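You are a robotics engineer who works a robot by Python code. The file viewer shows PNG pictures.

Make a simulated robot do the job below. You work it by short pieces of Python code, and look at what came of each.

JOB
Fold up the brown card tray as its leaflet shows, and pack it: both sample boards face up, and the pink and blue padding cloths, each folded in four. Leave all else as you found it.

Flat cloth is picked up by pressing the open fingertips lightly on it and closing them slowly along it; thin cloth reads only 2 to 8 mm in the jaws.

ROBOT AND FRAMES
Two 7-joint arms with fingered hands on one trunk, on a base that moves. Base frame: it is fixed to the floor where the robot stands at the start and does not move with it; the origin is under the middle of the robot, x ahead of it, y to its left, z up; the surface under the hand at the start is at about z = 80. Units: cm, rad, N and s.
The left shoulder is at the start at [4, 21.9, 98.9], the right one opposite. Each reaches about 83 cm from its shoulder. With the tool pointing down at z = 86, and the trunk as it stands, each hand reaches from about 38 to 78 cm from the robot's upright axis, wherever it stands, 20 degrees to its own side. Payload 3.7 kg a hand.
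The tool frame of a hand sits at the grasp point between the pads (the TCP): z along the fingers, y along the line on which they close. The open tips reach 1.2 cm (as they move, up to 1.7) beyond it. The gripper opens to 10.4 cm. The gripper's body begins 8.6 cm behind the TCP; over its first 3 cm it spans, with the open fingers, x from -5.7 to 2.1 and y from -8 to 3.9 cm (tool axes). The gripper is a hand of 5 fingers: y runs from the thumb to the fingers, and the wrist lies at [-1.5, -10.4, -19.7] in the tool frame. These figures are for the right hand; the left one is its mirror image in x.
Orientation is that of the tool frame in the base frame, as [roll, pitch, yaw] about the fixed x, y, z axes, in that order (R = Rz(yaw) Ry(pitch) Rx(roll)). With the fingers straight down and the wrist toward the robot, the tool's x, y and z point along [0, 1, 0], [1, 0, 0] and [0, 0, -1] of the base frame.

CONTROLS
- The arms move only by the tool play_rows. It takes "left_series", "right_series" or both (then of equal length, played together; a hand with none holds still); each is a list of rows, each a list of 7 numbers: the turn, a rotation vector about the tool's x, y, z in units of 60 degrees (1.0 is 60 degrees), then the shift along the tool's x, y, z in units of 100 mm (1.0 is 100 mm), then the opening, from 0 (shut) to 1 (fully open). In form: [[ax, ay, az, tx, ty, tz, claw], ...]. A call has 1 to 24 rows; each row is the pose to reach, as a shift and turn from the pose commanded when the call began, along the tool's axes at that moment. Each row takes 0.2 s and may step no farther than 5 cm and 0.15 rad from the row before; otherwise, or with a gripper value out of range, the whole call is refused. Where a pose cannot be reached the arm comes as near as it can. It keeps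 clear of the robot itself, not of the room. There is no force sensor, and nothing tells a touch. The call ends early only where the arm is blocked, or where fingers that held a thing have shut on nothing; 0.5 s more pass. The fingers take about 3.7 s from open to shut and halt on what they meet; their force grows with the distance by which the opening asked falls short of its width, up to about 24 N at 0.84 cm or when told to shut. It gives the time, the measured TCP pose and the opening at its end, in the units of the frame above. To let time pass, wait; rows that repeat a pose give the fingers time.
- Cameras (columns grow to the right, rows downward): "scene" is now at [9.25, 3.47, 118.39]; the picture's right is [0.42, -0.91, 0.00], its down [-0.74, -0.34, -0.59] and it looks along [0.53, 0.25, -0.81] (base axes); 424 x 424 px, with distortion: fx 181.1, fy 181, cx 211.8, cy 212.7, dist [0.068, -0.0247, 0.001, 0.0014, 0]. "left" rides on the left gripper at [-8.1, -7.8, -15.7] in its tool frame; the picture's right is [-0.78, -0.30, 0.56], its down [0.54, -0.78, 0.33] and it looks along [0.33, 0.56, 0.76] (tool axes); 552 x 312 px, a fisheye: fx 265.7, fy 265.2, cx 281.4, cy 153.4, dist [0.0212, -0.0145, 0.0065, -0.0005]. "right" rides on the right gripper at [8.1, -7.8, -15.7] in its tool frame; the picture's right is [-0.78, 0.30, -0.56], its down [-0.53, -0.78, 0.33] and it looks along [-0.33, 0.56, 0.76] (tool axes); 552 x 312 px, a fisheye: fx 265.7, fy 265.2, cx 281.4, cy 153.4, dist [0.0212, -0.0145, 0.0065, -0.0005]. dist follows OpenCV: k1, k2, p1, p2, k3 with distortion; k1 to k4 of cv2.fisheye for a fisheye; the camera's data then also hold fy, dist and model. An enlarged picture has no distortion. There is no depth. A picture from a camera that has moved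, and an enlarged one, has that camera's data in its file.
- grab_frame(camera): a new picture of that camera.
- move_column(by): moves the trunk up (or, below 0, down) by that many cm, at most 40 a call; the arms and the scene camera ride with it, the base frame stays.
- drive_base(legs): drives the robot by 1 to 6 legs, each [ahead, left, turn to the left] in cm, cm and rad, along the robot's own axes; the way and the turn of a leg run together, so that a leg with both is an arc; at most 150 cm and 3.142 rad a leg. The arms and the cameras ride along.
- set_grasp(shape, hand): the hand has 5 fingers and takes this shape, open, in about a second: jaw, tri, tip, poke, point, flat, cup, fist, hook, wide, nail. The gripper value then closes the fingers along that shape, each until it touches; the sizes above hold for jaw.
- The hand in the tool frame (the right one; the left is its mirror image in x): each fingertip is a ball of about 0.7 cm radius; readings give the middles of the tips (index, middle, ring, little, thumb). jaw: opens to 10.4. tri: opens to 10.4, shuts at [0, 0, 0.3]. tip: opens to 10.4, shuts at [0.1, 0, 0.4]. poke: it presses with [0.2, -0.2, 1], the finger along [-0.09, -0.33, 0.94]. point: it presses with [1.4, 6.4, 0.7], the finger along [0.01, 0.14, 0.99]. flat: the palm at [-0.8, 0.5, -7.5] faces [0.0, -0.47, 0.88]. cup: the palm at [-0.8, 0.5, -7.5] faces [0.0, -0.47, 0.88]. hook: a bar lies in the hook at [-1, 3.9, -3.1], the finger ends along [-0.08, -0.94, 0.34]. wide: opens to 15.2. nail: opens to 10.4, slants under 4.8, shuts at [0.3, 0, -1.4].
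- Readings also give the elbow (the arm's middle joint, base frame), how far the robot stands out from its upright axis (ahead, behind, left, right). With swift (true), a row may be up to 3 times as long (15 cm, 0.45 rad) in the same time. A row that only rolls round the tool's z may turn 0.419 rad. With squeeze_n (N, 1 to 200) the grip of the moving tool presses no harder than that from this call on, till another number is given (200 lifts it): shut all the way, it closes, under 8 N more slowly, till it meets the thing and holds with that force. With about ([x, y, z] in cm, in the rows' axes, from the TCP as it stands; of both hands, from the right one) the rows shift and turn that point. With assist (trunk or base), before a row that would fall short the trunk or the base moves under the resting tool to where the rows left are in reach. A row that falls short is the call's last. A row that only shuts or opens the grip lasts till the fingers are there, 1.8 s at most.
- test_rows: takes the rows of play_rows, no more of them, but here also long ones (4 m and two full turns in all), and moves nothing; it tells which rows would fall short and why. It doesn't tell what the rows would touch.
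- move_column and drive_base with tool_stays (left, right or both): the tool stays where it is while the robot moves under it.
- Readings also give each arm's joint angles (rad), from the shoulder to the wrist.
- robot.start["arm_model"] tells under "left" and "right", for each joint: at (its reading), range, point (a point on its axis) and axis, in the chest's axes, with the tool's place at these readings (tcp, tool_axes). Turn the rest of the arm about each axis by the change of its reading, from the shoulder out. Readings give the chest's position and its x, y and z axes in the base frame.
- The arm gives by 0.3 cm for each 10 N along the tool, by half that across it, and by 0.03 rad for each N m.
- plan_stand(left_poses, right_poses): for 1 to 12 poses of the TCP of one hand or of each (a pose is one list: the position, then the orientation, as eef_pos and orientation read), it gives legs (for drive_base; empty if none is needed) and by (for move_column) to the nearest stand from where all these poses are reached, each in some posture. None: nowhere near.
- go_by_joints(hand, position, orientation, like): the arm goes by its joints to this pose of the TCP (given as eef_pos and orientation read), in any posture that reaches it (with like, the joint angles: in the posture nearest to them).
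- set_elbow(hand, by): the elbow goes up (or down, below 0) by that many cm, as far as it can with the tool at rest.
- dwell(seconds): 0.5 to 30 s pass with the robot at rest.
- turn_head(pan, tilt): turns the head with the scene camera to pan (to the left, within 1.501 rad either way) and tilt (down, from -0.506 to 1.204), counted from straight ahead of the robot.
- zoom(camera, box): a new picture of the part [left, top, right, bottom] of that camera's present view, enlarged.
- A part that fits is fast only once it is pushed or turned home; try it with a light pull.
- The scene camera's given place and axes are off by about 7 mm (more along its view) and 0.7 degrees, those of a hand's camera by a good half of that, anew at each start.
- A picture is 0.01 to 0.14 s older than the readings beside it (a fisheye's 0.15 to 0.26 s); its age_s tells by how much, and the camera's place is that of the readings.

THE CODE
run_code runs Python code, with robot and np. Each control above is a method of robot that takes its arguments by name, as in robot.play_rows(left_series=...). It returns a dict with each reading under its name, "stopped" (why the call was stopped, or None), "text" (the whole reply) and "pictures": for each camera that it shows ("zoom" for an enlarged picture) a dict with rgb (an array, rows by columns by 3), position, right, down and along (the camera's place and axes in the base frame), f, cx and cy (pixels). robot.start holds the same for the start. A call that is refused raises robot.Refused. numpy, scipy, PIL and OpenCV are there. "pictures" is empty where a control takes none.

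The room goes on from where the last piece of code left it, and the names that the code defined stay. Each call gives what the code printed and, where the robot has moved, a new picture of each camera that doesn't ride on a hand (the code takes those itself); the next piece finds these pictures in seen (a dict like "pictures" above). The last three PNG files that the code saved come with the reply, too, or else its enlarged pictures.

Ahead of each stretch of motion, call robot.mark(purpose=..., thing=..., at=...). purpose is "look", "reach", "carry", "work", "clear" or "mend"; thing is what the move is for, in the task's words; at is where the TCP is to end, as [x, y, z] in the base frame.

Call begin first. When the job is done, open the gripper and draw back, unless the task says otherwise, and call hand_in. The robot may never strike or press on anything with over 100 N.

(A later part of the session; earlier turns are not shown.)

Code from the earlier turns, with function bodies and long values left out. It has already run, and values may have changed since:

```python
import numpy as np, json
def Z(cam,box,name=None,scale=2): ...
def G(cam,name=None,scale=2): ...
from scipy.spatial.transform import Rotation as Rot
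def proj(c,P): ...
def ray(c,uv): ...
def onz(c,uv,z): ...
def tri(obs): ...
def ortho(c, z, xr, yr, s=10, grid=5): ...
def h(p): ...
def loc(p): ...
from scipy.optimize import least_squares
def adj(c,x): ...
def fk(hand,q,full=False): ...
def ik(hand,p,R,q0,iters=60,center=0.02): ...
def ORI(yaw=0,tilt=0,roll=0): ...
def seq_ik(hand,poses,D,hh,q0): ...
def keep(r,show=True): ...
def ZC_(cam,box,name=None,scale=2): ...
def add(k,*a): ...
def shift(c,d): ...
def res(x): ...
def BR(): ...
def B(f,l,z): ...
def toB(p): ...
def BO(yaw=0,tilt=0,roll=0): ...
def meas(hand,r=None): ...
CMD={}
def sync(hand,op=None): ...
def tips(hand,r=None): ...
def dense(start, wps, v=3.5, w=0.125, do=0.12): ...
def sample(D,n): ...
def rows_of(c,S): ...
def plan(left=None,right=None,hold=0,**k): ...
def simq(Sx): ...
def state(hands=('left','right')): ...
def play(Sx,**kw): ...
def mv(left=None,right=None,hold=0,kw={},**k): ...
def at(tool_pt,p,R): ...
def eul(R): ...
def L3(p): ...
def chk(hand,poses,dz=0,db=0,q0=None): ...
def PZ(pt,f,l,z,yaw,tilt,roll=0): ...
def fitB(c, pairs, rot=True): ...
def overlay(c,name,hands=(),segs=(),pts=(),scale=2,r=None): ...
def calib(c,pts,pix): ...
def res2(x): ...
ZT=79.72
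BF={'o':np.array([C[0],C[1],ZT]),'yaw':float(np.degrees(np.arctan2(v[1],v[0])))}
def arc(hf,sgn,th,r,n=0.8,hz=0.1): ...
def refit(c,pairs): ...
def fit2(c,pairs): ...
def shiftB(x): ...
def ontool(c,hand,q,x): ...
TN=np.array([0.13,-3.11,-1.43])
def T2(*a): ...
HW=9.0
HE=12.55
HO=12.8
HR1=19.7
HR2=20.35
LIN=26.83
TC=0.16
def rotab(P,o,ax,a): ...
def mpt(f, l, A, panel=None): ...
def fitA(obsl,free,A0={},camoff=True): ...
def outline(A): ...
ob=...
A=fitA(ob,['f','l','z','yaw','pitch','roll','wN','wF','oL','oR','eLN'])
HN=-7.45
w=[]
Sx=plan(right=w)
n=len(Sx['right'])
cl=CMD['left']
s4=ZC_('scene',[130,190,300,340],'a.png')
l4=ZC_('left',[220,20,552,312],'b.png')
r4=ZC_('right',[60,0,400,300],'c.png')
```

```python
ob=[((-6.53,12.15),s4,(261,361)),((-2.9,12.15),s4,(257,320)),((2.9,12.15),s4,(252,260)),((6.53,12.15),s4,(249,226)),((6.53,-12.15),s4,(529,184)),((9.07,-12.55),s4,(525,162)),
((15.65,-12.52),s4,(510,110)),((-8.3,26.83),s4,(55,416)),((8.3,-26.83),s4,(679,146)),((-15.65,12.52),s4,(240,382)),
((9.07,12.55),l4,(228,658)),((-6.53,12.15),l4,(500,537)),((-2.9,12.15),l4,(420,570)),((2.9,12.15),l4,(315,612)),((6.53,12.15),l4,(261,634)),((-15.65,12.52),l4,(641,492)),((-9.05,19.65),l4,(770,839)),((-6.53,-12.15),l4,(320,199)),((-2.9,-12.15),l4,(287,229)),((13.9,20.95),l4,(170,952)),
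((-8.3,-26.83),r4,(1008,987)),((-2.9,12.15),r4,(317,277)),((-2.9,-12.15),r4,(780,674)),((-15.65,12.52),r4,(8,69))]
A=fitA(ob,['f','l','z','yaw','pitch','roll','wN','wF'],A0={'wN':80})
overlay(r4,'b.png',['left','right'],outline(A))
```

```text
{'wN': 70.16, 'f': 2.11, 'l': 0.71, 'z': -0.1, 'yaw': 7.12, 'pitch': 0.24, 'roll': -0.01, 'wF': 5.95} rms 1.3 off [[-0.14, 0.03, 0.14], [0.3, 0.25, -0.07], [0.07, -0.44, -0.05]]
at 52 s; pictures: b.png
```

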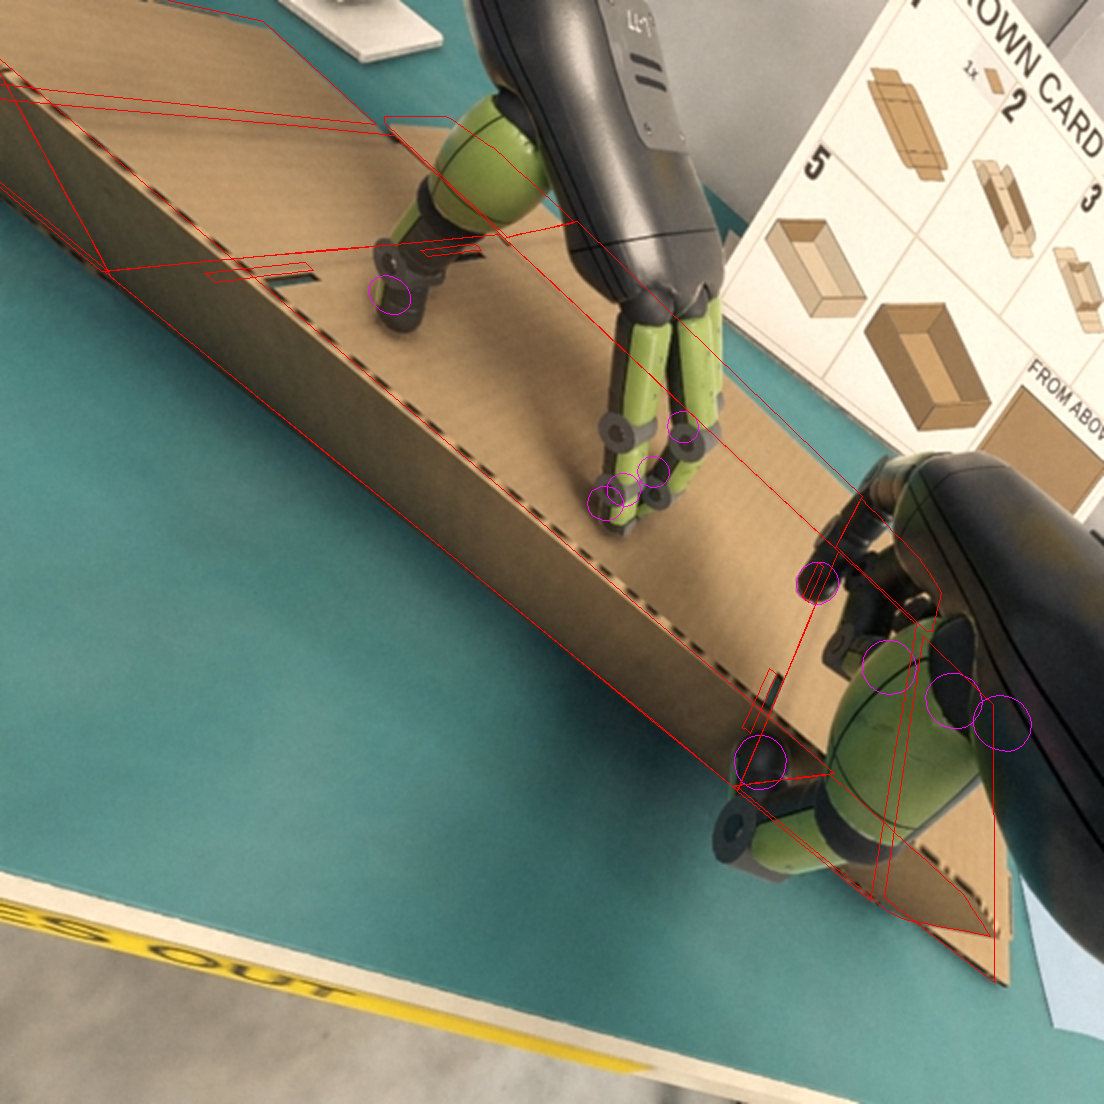

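```python
def adopt(A):
    BF['o']=B(A.get('f',0),A.get('l',0),0); BF['yaw']+=float(A.get('yaw',0))
    return {k:v for k,v in A.items() if k not in('f','l','yaw','z','pitch','roll')}
A=adopt(A); print(BF); state()
cl=CMD['left']; piv=cl[0]+cl[1]@np.array([0,5.85,0.4])
Rn=cl[1]@Rot.from_euler('x',5,degrees=True).as_matrix()
pn=piv-Rn@np.array([0,5.85,0.4]); print('thumb rises',(pn+Rn@[0,-5.8,0.1]-(cl[0]+cl[1]@[0,-5.8,0.1]))[2])
w=[]
for th in (76,85,95,105,112,119):
    f,z=arc(-8.95,-1,th,5.55,0.9,0.15); w.append((*PZ(TN,f,-11.0,z,13,np.interp(th,[76,119],[17,10])),.45,0.6))
print([toB(a[0]+a[1]@TN) for a in w])
```

```text
{'o': array([41.32, 15.78, 79.72]), 'yaw': -12.666528935904449}
left t 50.3 B [-2.27  3.85  1.21] dev [ 0.34 -0.29  1.01] rot [-0.03 -0.52  0.46] w 9.4 q [ 0.93  0.43 -1.15  1.31  1.44 -1.   -0.78]
   tips tool [[-0.61, 5.85, 0.28], [0.98, 5.82, 0.41], [2.83, 6.08, 0.01], [0.06, -5.68, 0.07]] B [[-3.05, -1.98, 1.11], [-1.46, -2.0, 0.99], [-2.05, 9.52, 0.96]]
right t 50.3 B [ -8.52 -10.08   4.99] dev [-0.04 -0.08 -0.1 ] rot [-0.    0.01 -0.03] w 4.64 q [ 1.04  0.89 -1.63  2.05  0.1  -0.82  1.31]
   tips tool [[0.1, 3.1, -1.39], [-0.86, -0.38, -4.74], [-2.47, -0.67, -5.56], [0.16, -3.14, -1.56]] B [[-6.05, -9.41, 7.23], [-10.04, -11.3, 9.41], [-11.93, -10.69, 5.56]]
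thumb rises 1.0159361375754372
[array([-11.17, -11.  ,   5.32]), array([-10.33, -11.  ,   5.6 ]), array([ -9.36, -11.  ,   5.76]), array([ -8.38, -11.  ,   5.74]), array([ -7.71, -11.  ,   5.63]), array([ -7.05, -11.  ,   5.44])]
at 52 s; pictures: none, as the robot has not moved
```

```python
Rn=cl[1]@Rot.from_euler('x',4,degrees=True).as_matrix(); pn=piv-Rn@np.array([0,5.85,0.4])
robot.mark(purpose='work',thing='fold up the near long wall',at=L3(w[-1][0]))
Sx=plan(right=w); n=len(Sx['right'])
Sx['left']=[(pn,Rn,1.)]*n
play(Sx); state()
s4=ZC_('scene',[130,190,300,340],'a.png')
l4=ZC_('left',[220,20,552,312],'b.png')
r4=ZC_('right',[60,0,400,300],'c.png')
```

```text
left t 55.0 B [-2.36  3.87  1.35] dev [ 0.25 -0.24  0.74] rot [-0.92 -0.49  0.68] w 10.29 q [ 0.97  0.42 -1.2   1.32  1.41 -1.01 -0.72]
   tips tool [[-0.61, 5.85, 0.28], [1.12, 5.8, 0.31], [2.83, 6.08, 0.01], [0.0, -5.93, 0.14]] B [[-3.11, -1.95, 0.93], [-1.38, -1.94, 0.92], [-2.21, 9.8, 1.34]]
right t 55.0 B [ -3.71 -10.37   4.6 ] dev [0.08 0.01 0.03] rot [ 0.04 -0.17  0.19] w 4.7 q [ 1.22  0.77 -1.71  1.83  0.43 -0.75  1.15]
   tips tool [[0.1, 3.1, -1.39], [-0.86, -0.38, -4.74], [-2.47, -0.67, -5.56], [0.16, -3.14, -1.56]] B [[-1.0, -9.63, 6.52], [-4.69, -11.48, 9.2], [-7.03, -10.98, 5.58]]
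at 55 s; pictures: scene, a.png, b.png, c.png
```

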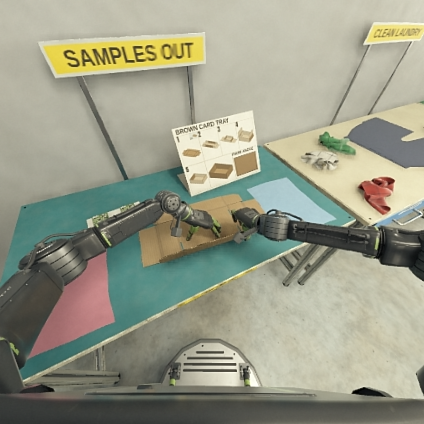

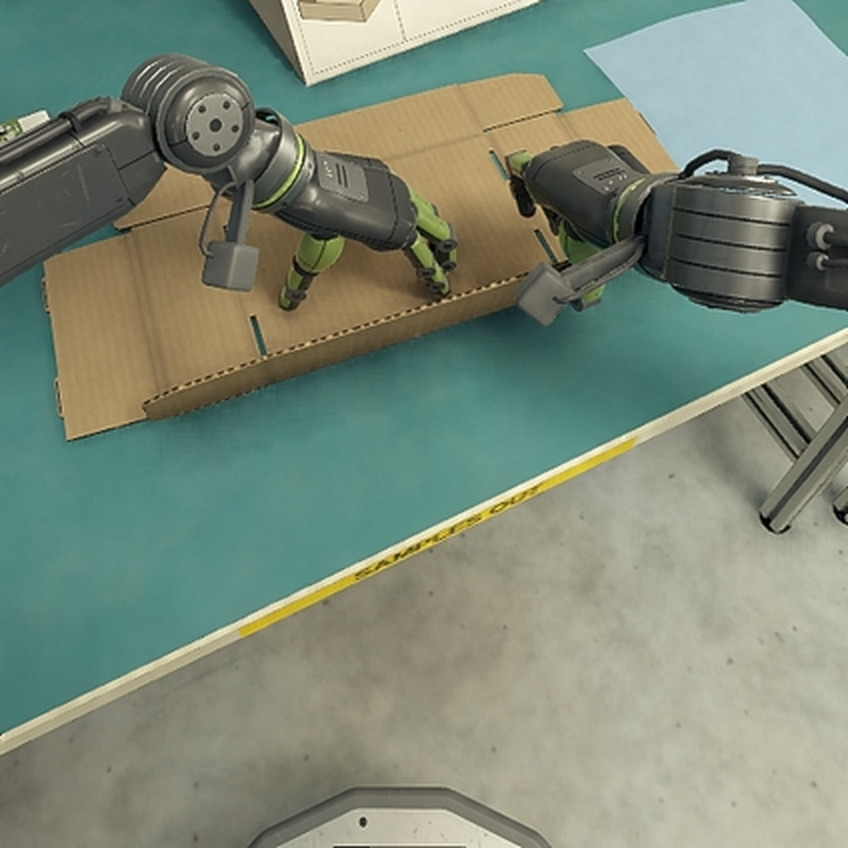

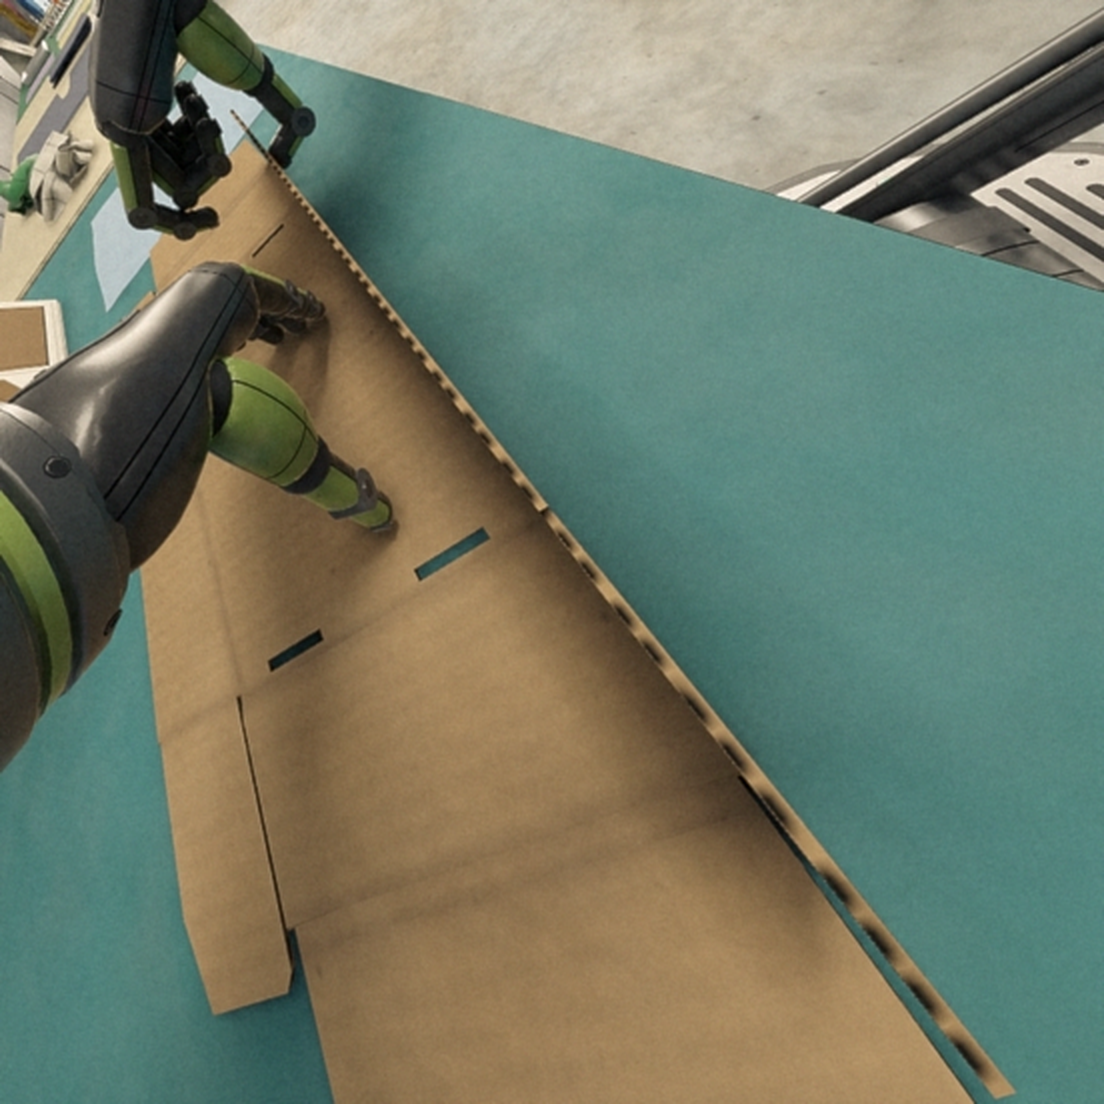

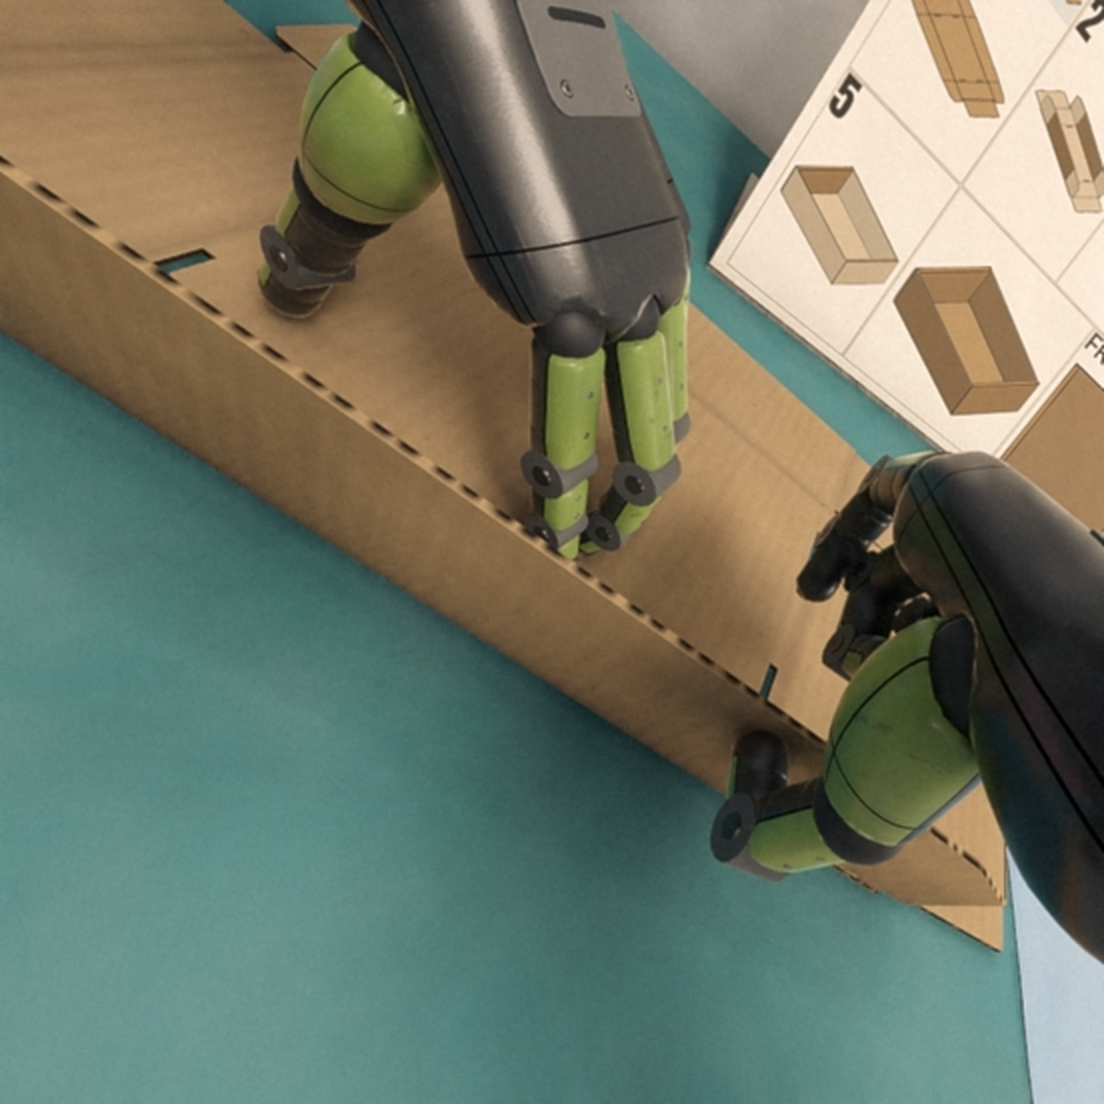

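```python
ob=[((-6.53,12.15),s4,(264,356)),((-2.9,12.15),s4,(254,316)),((6.53,-12.15),s4,(491,150)),((2.9,-12.15),s4,(505,178)),((-2.9,-12.15),s4,(536,230)),((9.07,-12.55),s4,(483,131)),
((15.65,-12.52),s4,(457,85)),((-8.3,26.83),s4,(67,440)),((8.3,26.83),s4,(43,260)),((8.3,-26.83),s4,(625,97)),((13.9,-20.95),s4,(542,75)),
((9.07,12.55),l4,(239,696)),((-6.53,12.15),l4,(487,534)),((-2.9,12.15),l4,(417,575)),((2.9,12.15),l4,(322,635)),((6.53,12.15),l4,(269,666)),((-15.65,12.52),l4,(540,511)),((-6.53,-12.15),l4,(283,225)),((-2.9,-12.15),l4,(253,256)),((13.9,20.95),l4,(214,1014)),((9.65,20.95),l4,(289,992)),((15.65,12.52),l4,(160,744)),((9.05,19.65),l4,(287,931)),
((-8.3,-26.83),r4,(1001,950)),((-2.9,12.15),r4,(210,254)),((-2.9,-12.15),r4,(774,666)),((9.65,20.95),r4,(277,27))]
A=fitA(ob,['f','l','z','yaw','pitch','roll','wN','wF','eLF'],A0={'wN':85})
overlay(r4,'a.png',['left'],outline(A))
r5=ZC_('right',[180,20,300,130],'b.png')
l5=ZC_('left',[200,170,330,312],'c.png')
```

```text
{'wN': 86.33, 'f': 2.37, 'l': 0.85, 'z': -0.24, 'yaw': 7.87, 'pitch': -2.02, 'roll': -0.76, 'wF': -2.0, 'eLF': 0.62} rms 1.59 off [[0.14, 0.38, -0.05], [0.03, 0.03, 0.1], [-0.24, -0.75, -0.04]]
at 55 s; pictures: a.png, b.png, c.png
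```

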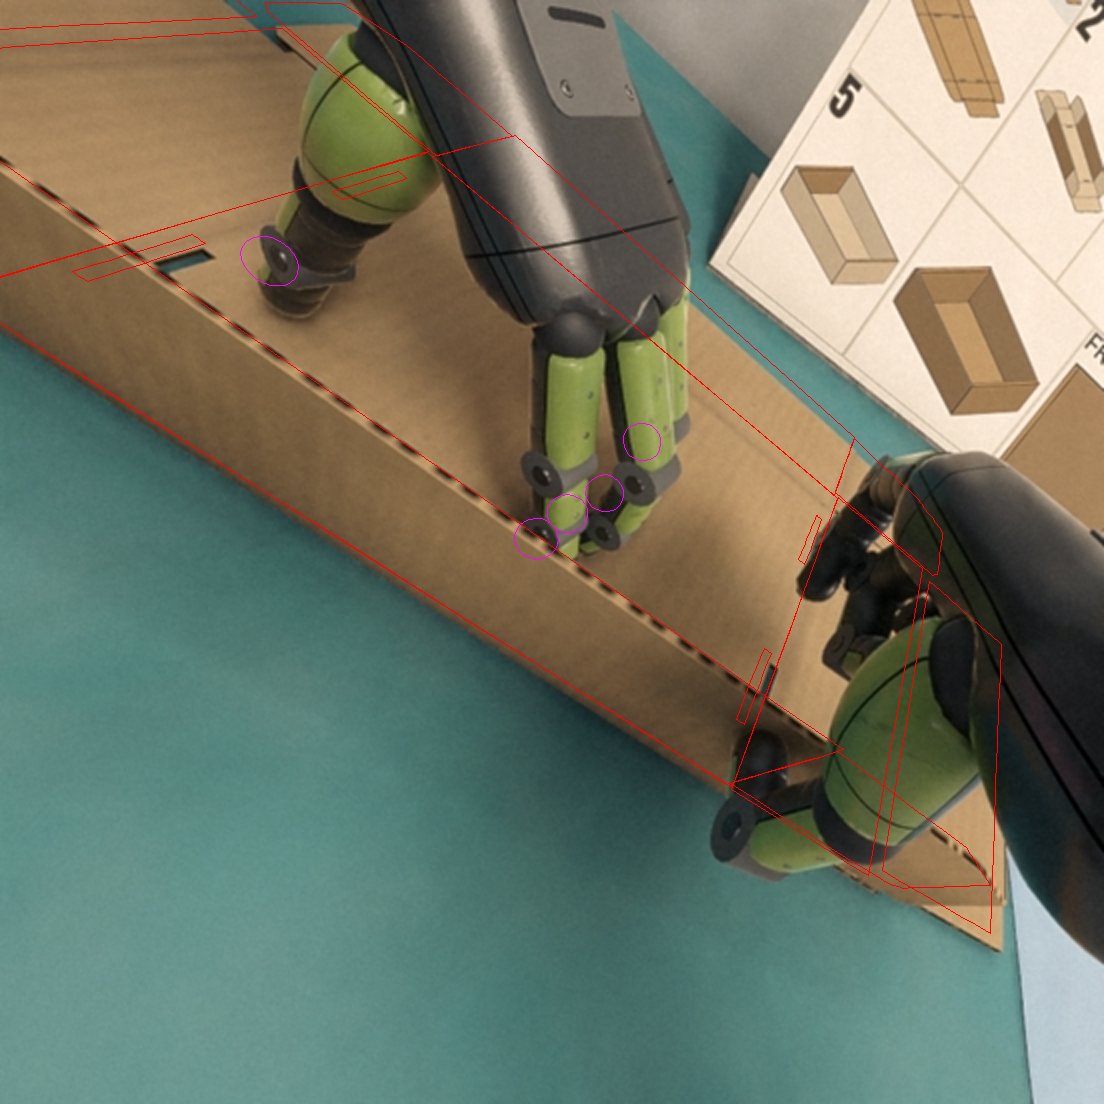

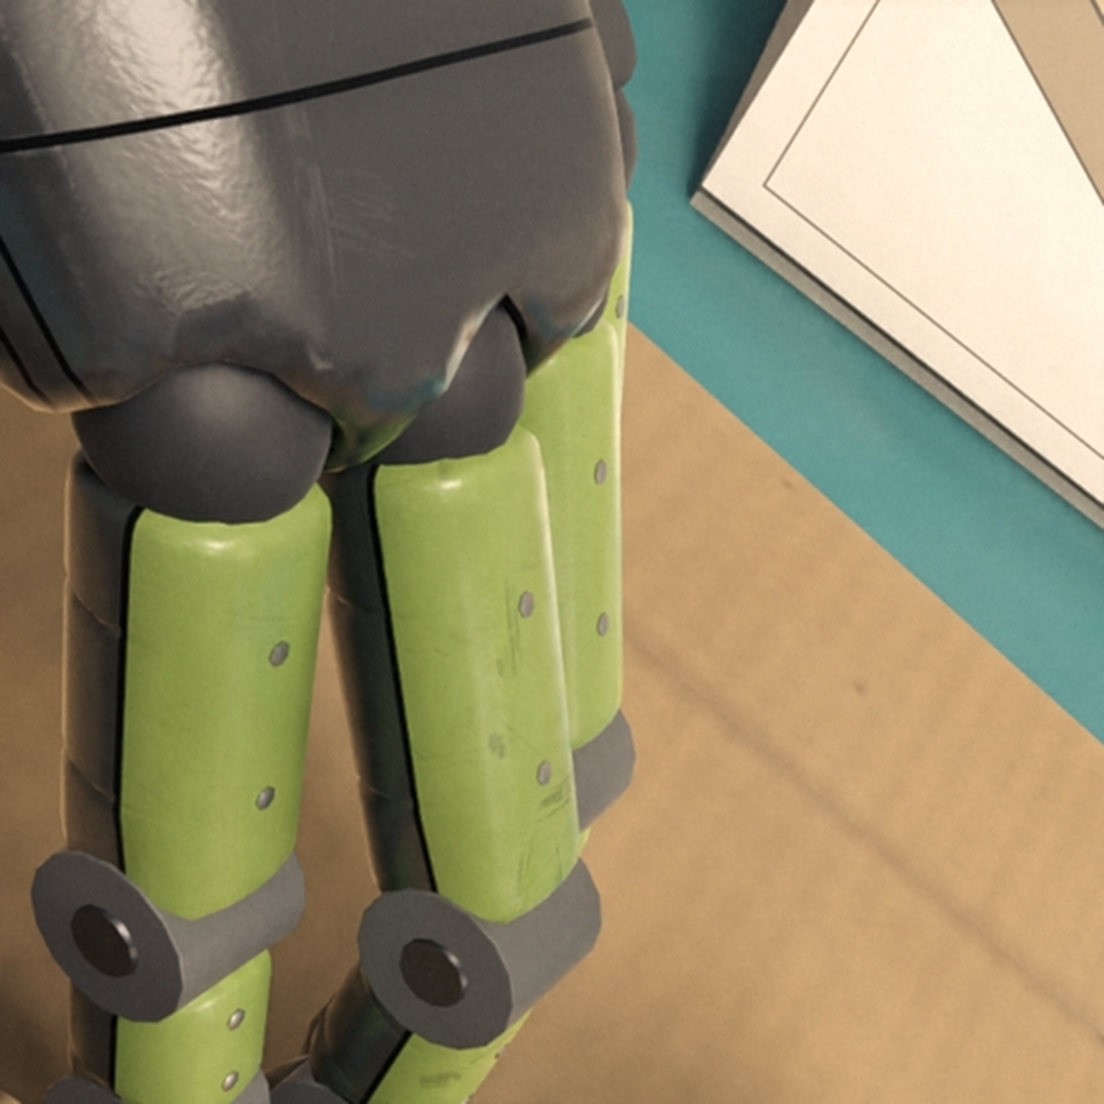

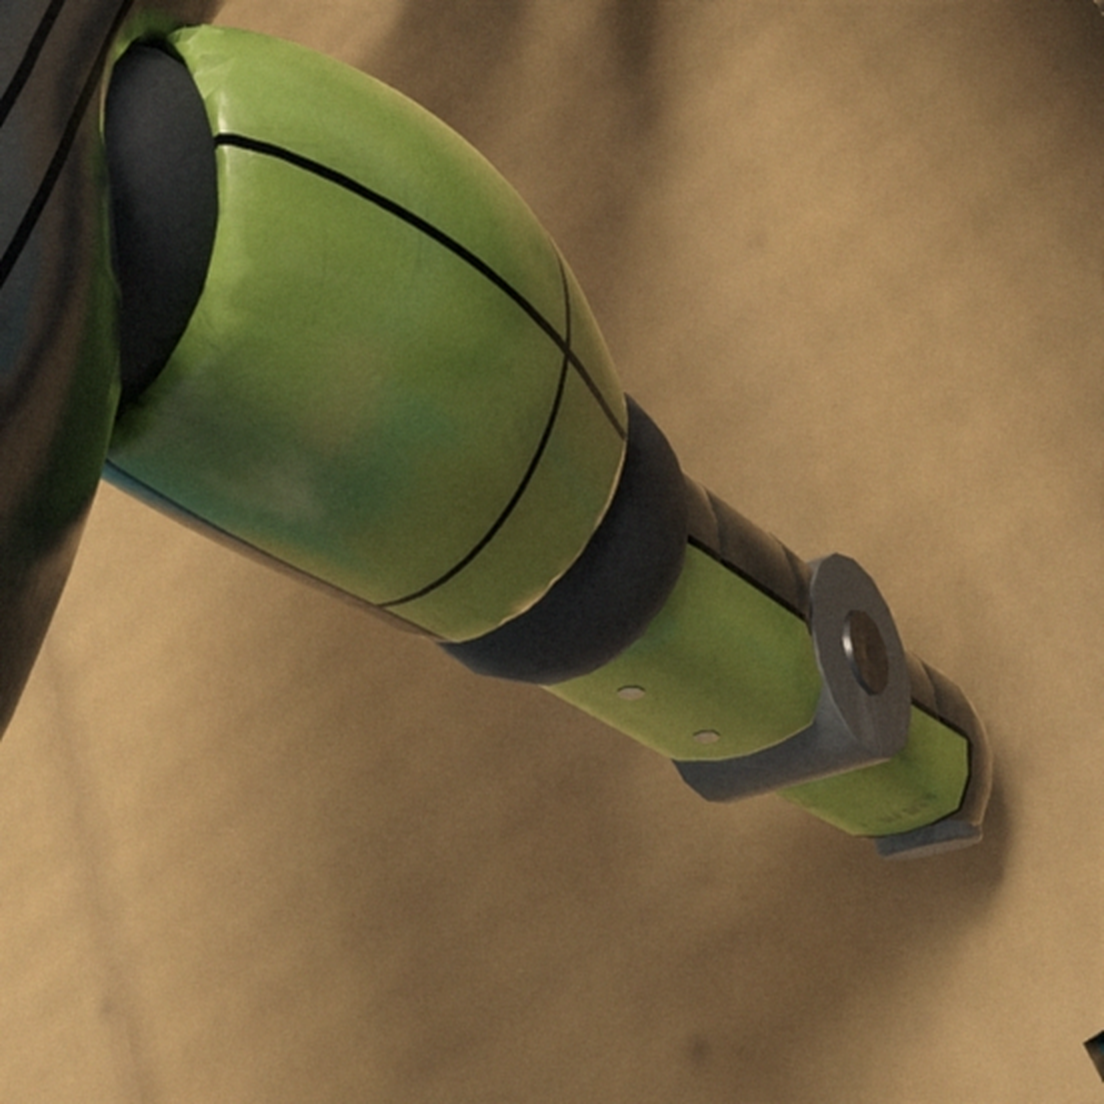

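```python
A=fitA([o for o in ob if o[1] is not r4],['f','l','yaw','wN'],A0={'wN':85})
A=adopt(A); print(BF); state()
t=toB(tips('right')[4]); print(t)
wr=[(*PZ(TN,t[0]-2.2,t[1],5.2,5,10),.45,1.0),(*PZ(TN,t[0]-3.2,t[1]-1,6.5,5,10),.45,1.5),(*PZ(TN,t[0]-2.5,-16,11,0,5),.45,2.5),(*PZ(TN,-6,-22,14,-10,-5),.45,2.5)]
cl=CMD['left']
wl=[(cl[0]+[0,0,0.3],None,1.,0.15),(cl[0]+[0,0,2.5],None,1.,1.5),(B(-4,4,10.5),BO(-62,0),.8,3),(B(-10.5,2.5,10.5),BO(0,0),0.6,3)]
robot.mark(purpose='reach',thing='near long wall, as a handle',at=L3(wl[-1][0]))
Sx=plan(left=wl,right=wr,hold=1)
# right hand first: finish its way within the first 9 rows
Sr=plan(right=wr)['right']; Sx['right']=Sr+[Sr[-1]]*(len(Sx['left'])-len(Sr)); simq(Sx)
play(Sx); state()
s4=ZC_('scene',[130,170,300,340],'a.png')
l4=ZC_('left',[200,20,552,312],'b.png')
r4=ZC_('right',[0,0,400,312],'c.png')
```

```text
{'wN': 83.87, 'f': 2.45, 'l': 1.05, 'yaw': 8.0} rms 1.83 off [[0.07, 0.14, -0.02], [-0.07, -0.14, -0.08]]
{'o': array([43.94, 16.27, 79.72]), 'yaw': -4.667589774399053}
left t 55.0 B [-4.37  3.46  1.35] dev [ 0.22 -0.27  0.74] rot [-0.98 -0.35  0.68] w 10.29 q [ 0.97  0.42 -1.2   1.32  1.41 -1.01 -0.72]
   tips tool [[-0.61, 5.85, 0.28], [1.12, 5.8, 0.31], [2.83, 6.08, 0.01], [0.0, -5.93, 0.14]] B [[-5.93, -2.2, 0.93], [-4.21, -2.43, 0.92], [-3.4, 9.32, 1.34]]
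right t 55.0 B [ -7.69 -10.45   4.6 ] dev [0.08 0.   0.03] rot [ 0.02 -0.17  0.19] w 4.7 q [ 1.22  0.77 -1.71  1.83  0.43 -0.75  1.15]
   tips tool [[0.1, 3.1, -1.39], [-0.86, -0.38, -4.74], [-2.47, -0.67, -5.56], [0.16, -3.14, -1.56]] B [[-4.9, -10.1, 6.52], [-8.82, -11.42, 9.2], [-11.06, -10.6, 5.58]]
[-11.06 -10.6    5.58]
left 19 min margin 0.08 at 17 [ 1.1   0.23 -1.4   1.84  0.49 -1.88  1.71]
right 19 min margin 0.53 at 3 [ 1.28  0.71 -1.35  1.43  1.04 -1.1   0.62]
left t 59.7 B [-10.56   2.24  10.85] dev [-0.06 -0.26  0.35] rot [-0.    0.03  0.27] w 6.21 q [ 0.97  0.18 -1.25  1.84  0.34 -1.96  1.57]
   tips tool [[-0.53, 3.82, 0.33], [1.13, 3.83, 0.41], [2.66, 3.88, -0.02], [0.04, -3.96, 0.23]] B [[-6.74, 1.72, 10.52], [-6.74, 3.38, 10.44], [-14.52, 2.26, 10.62]]
right t 59.7 B [ -3.08 -22.68  12.3 ] dev [ 0.02 -0.03 -0.  ] rot [ 0.17 -0.01  0.13] w 4.7 q [ 1.52  0.73 -1.73  1.44  1.2  -0.92  0.72]
   tips tool [[0.1, 3.1, -1.39], [-0.86, -0.38, -4.74], [-2.47, -0.67, -5.56], [0.16, -3.14, -1.56]] B [[0.1, -23.13, 13.41], [-3.19, -23.54, 17.05], [-6.0, -22.01, 14.13]]
at 60 s; pictures: scene, a.png, b.png, c.png
```

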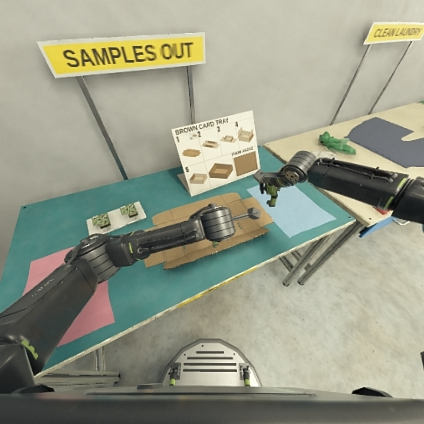

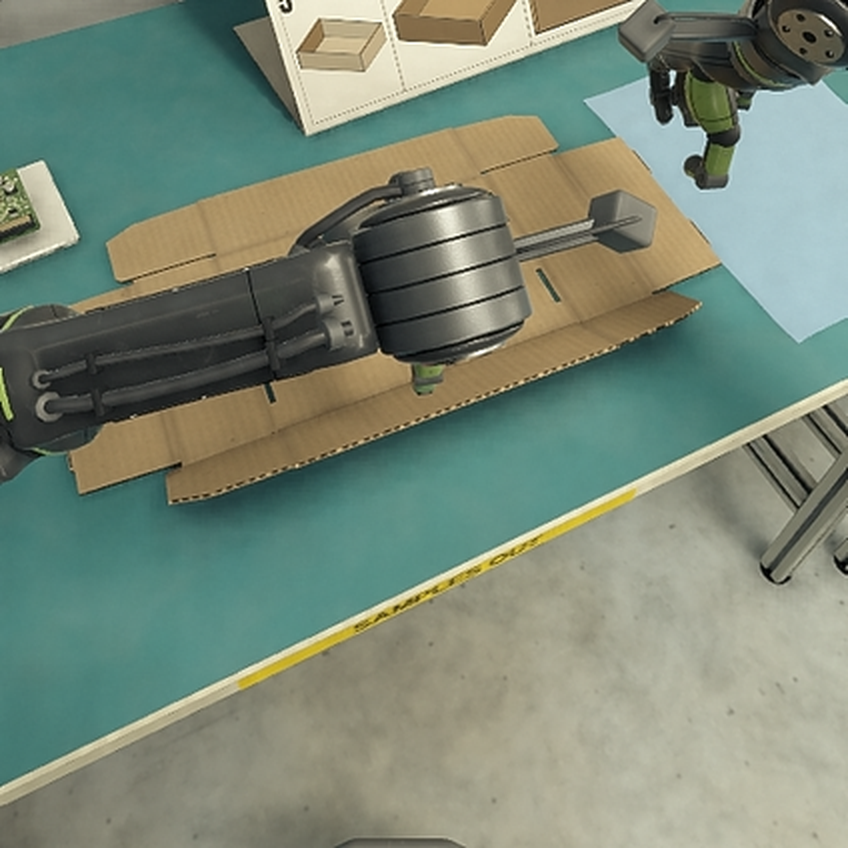

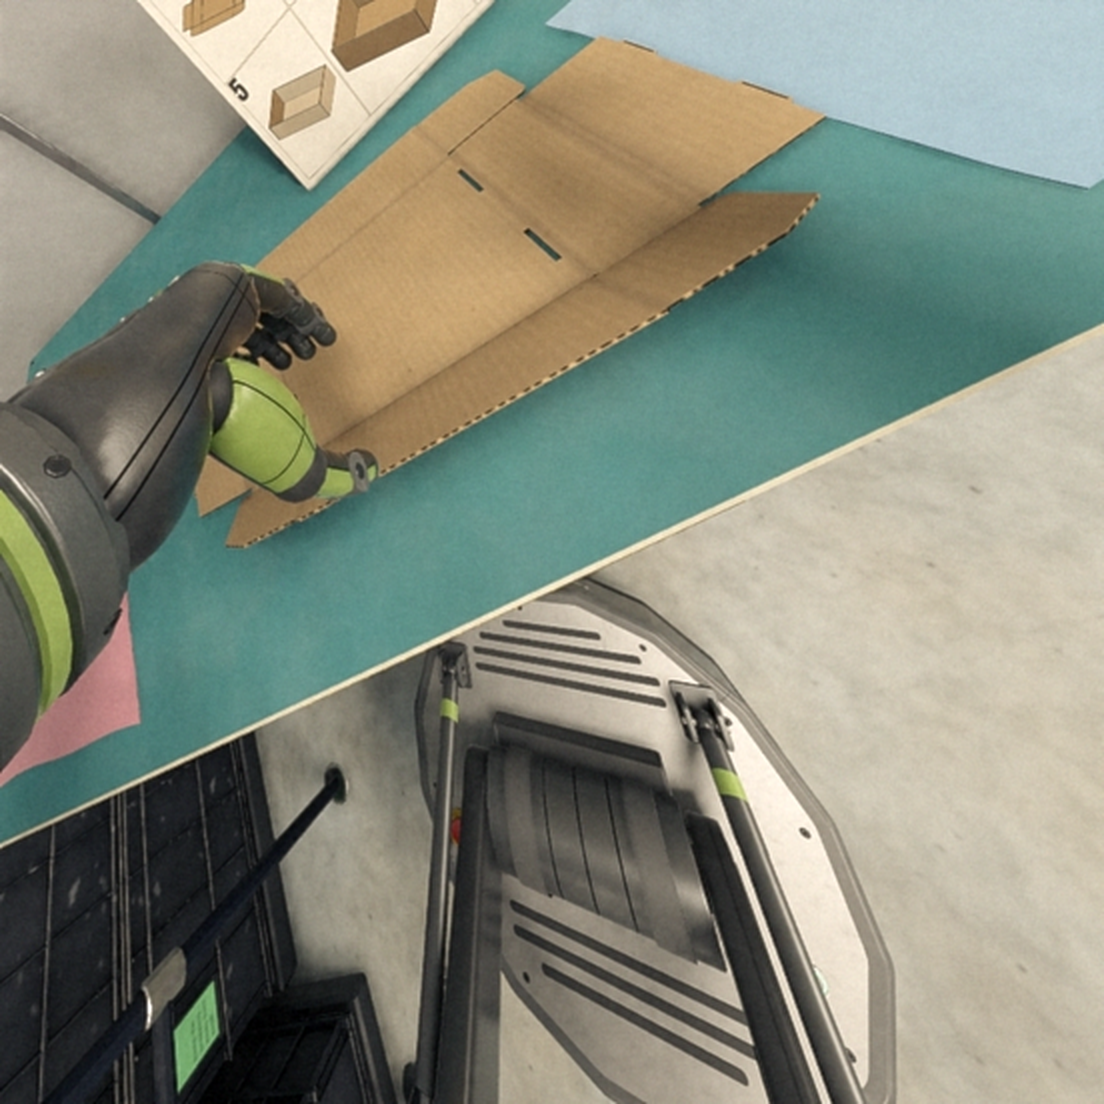

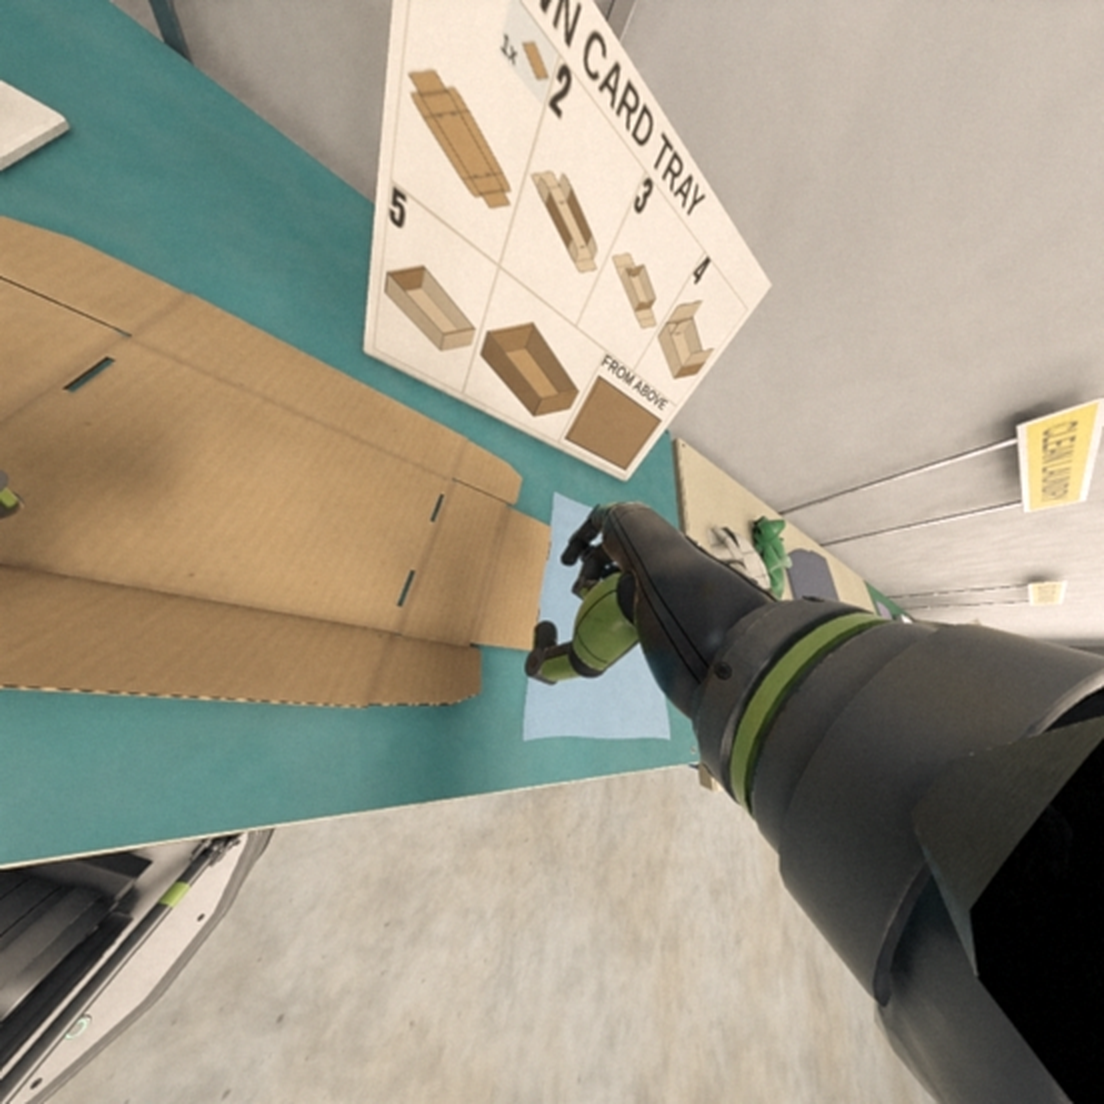

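```python
sync('left'); sync('right')
ob=[((-6.53,12.15),s4,(273,403)),((-2.9,-12.15),s4,(539,269)),((-6.53,-12.15),s4,(558,302)),((9.07,-12.55),s4,(483,173)),((9.07,12.55),s4,(215,253)),
((15.65,-12.52),s4,(455,128)),((-8.3,26.83),s4,(79,494)),((8.3,-26.83),s4,(621,136)),((-8.3,-26.83),s4,(721,264)),((13.9,-20.95),s4,(539,117)),((-13.9,20.95),s4,(170,502)),((-13.9,-20.95),s4,(702,302)),
((9.07,-12.55),l4,(448,153)),((6.53,-12.15),l4,(459,169)),((2.9,-12.15),l4,(481,191)),((-2.9,-12.15),l4,(526,230)),((-6.53,-12.15),l4,(558,260)),((-8.3,-26.83),l4,(826,117)),((-13.9,-20.95),l4,(818,193)),((-13.9,20.95),l4,(226,545)),((-8.3,26.83),l4,(199,515)),((-15.65,-12.52),l4,(667,311))]
A=fitA(ob,['f','l','yaw','wN'],A0={'wN':55})
overlay(l4,'a.png',['left'],outline(A))
```

```text
{'wN': 39.59, 'f': 0.48, 'l': -0.19, 'yaw': 3.54} rms 0.77 off [[-0.11, -0.36, 0.07], [0.11, 0.36, -0.34]]
at 60 s; pictures: a.png
```

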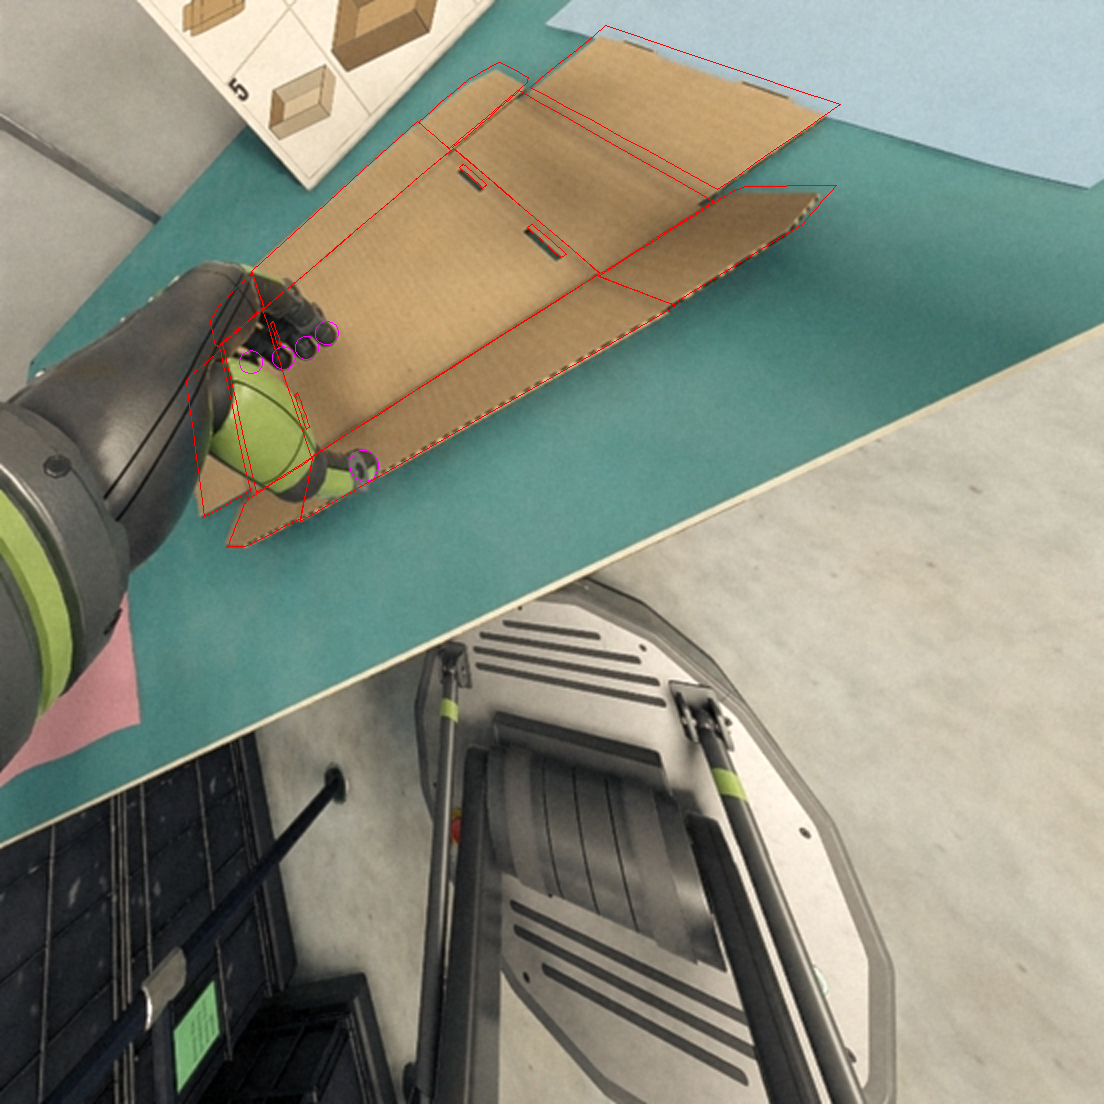

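```python
A=adopt(A); print(BF)
Rg=BO(0,28); pg=B(-12.75,0.3,3.3)-Rg@np.array([0,0,0.35])
wl=[(pg-Rg[:,2]*5.0,Rg,0.5,2.5),(pg,Rg,0.42,1.6)]
robot.mark(purpose='reach',thing='near long wall, as a handle',at=L3(pg))
Sx=plan(left=wl); simq(Sx)
play(Sx); state(['left'])
l4=ZC_('left',[200,100,380,290],'b.png')
```

```text
{'o': array([44.41, 16.04, 79.72]), 'yaw': -1.1315874510043296}
left 8 min margin -1.00 at 1 [ 0.51 -0.02 -1.31  1.61 -0.67 -1.81  1.49]
left t 61.8 B [-12.82   0.35   3.56] dev [ 0.1   0.05 -0.05] rot [ 0.46  0.01 -0.12] w 4.32 q [ 1.2  -0.09 -2.03  1.61  0.29 -1.96  2.25]
   tips tool [[-0.55, 2.92, 0.43], [1.05, 2.88, 0.44], [2.73, 2.97, 0.03], [-0.02, -2.95, 0.3]] B [[-10.04, -0.22, 4.55], [-10.07, 1.38, 4.53], [-15.28, 0.35, 1.91]]
at 62 s; pictures: scene, b.png
```

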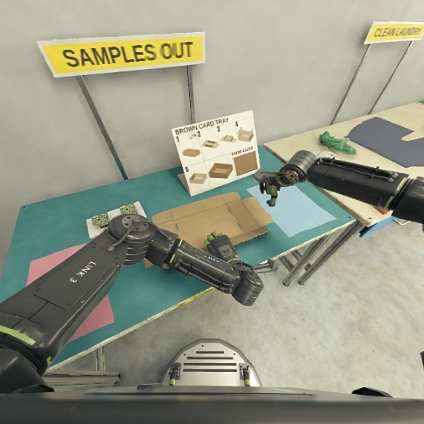

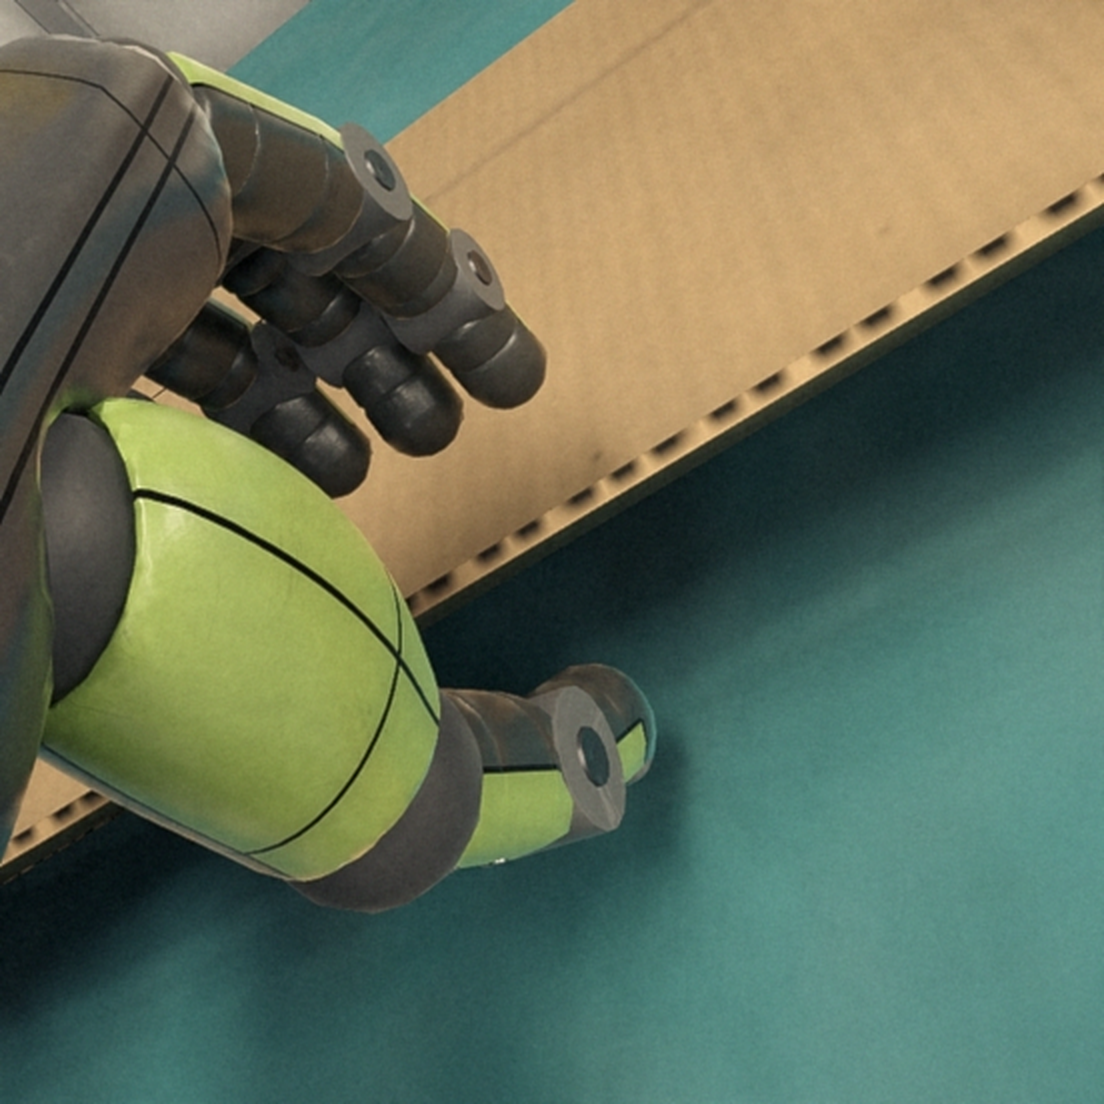

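```python
robot.mark(purpose='work',thing='grip the near long wall',at=L3(pg))
cl=CMD['left']
play({'left':[(cl[0],cl[1],0.0)]*3},squeeze_n=10); state(['left'])
BF0=dict(BF); rel=(toB(cl[0]),BR().T@cl[1])
BF={'o':np.array([35.3,19.3,ZT]),'yaw':-22.0}
pt=B(*rel[0]); Rt=BR()@rel[1]
robot.mark(purpose='carry',thing='tray blank, back in front of the robot',at=L3(pt))
mv(left=[(pt,Rt,0.0,1.6)],hold=1,w=0.05)
s4=ZC_('scene',[130,180,310,340],'a.png')
l4=ZC_('left',[200,20,552,312],'b.png')
```

```text
left t 64.1 B [-12.79   0.32   3.66] dev [0.13 0.02 0.05] rot [ 0.46 -0.28 -0.23] w 0.2 q [ 1.2  -0.09 -2.03  1.61  0.29 -1.97  2.25]
   tips tool [[-0.68, 0.38, 0.43], [1.15, 0.55, 0.31], [2.8, 0.34, 0.15], [-0.06, -1.07, 0.29]] B [[-12.25, -0.36, 3.46], [-12.15, 1.47, 3.66], [-13.59, 0.27, 2.9]]
left t 66.3 B [-12.86   0.33   3.71] dev [0.06 0.03 0.1 ] rot [ 0.52 -0.22 -0.11] w 0.2 q [ 1.37 -0.12 -2.43  2.12  0.29 -2.02  2.58]
   tips tool [[-0.69, 0.55, 0.53], [1.15, 0.55, 0.31], [2.86, 0.06, 0.19], [-0.02, -1.17, 0.32]] B [[-12.12, -0.36, 3.5], [-12.23, 1.48, 3.71], [-13.74, 0.32, 2.87]]
at 67 s; pictures: scene, a.png, b.png
```

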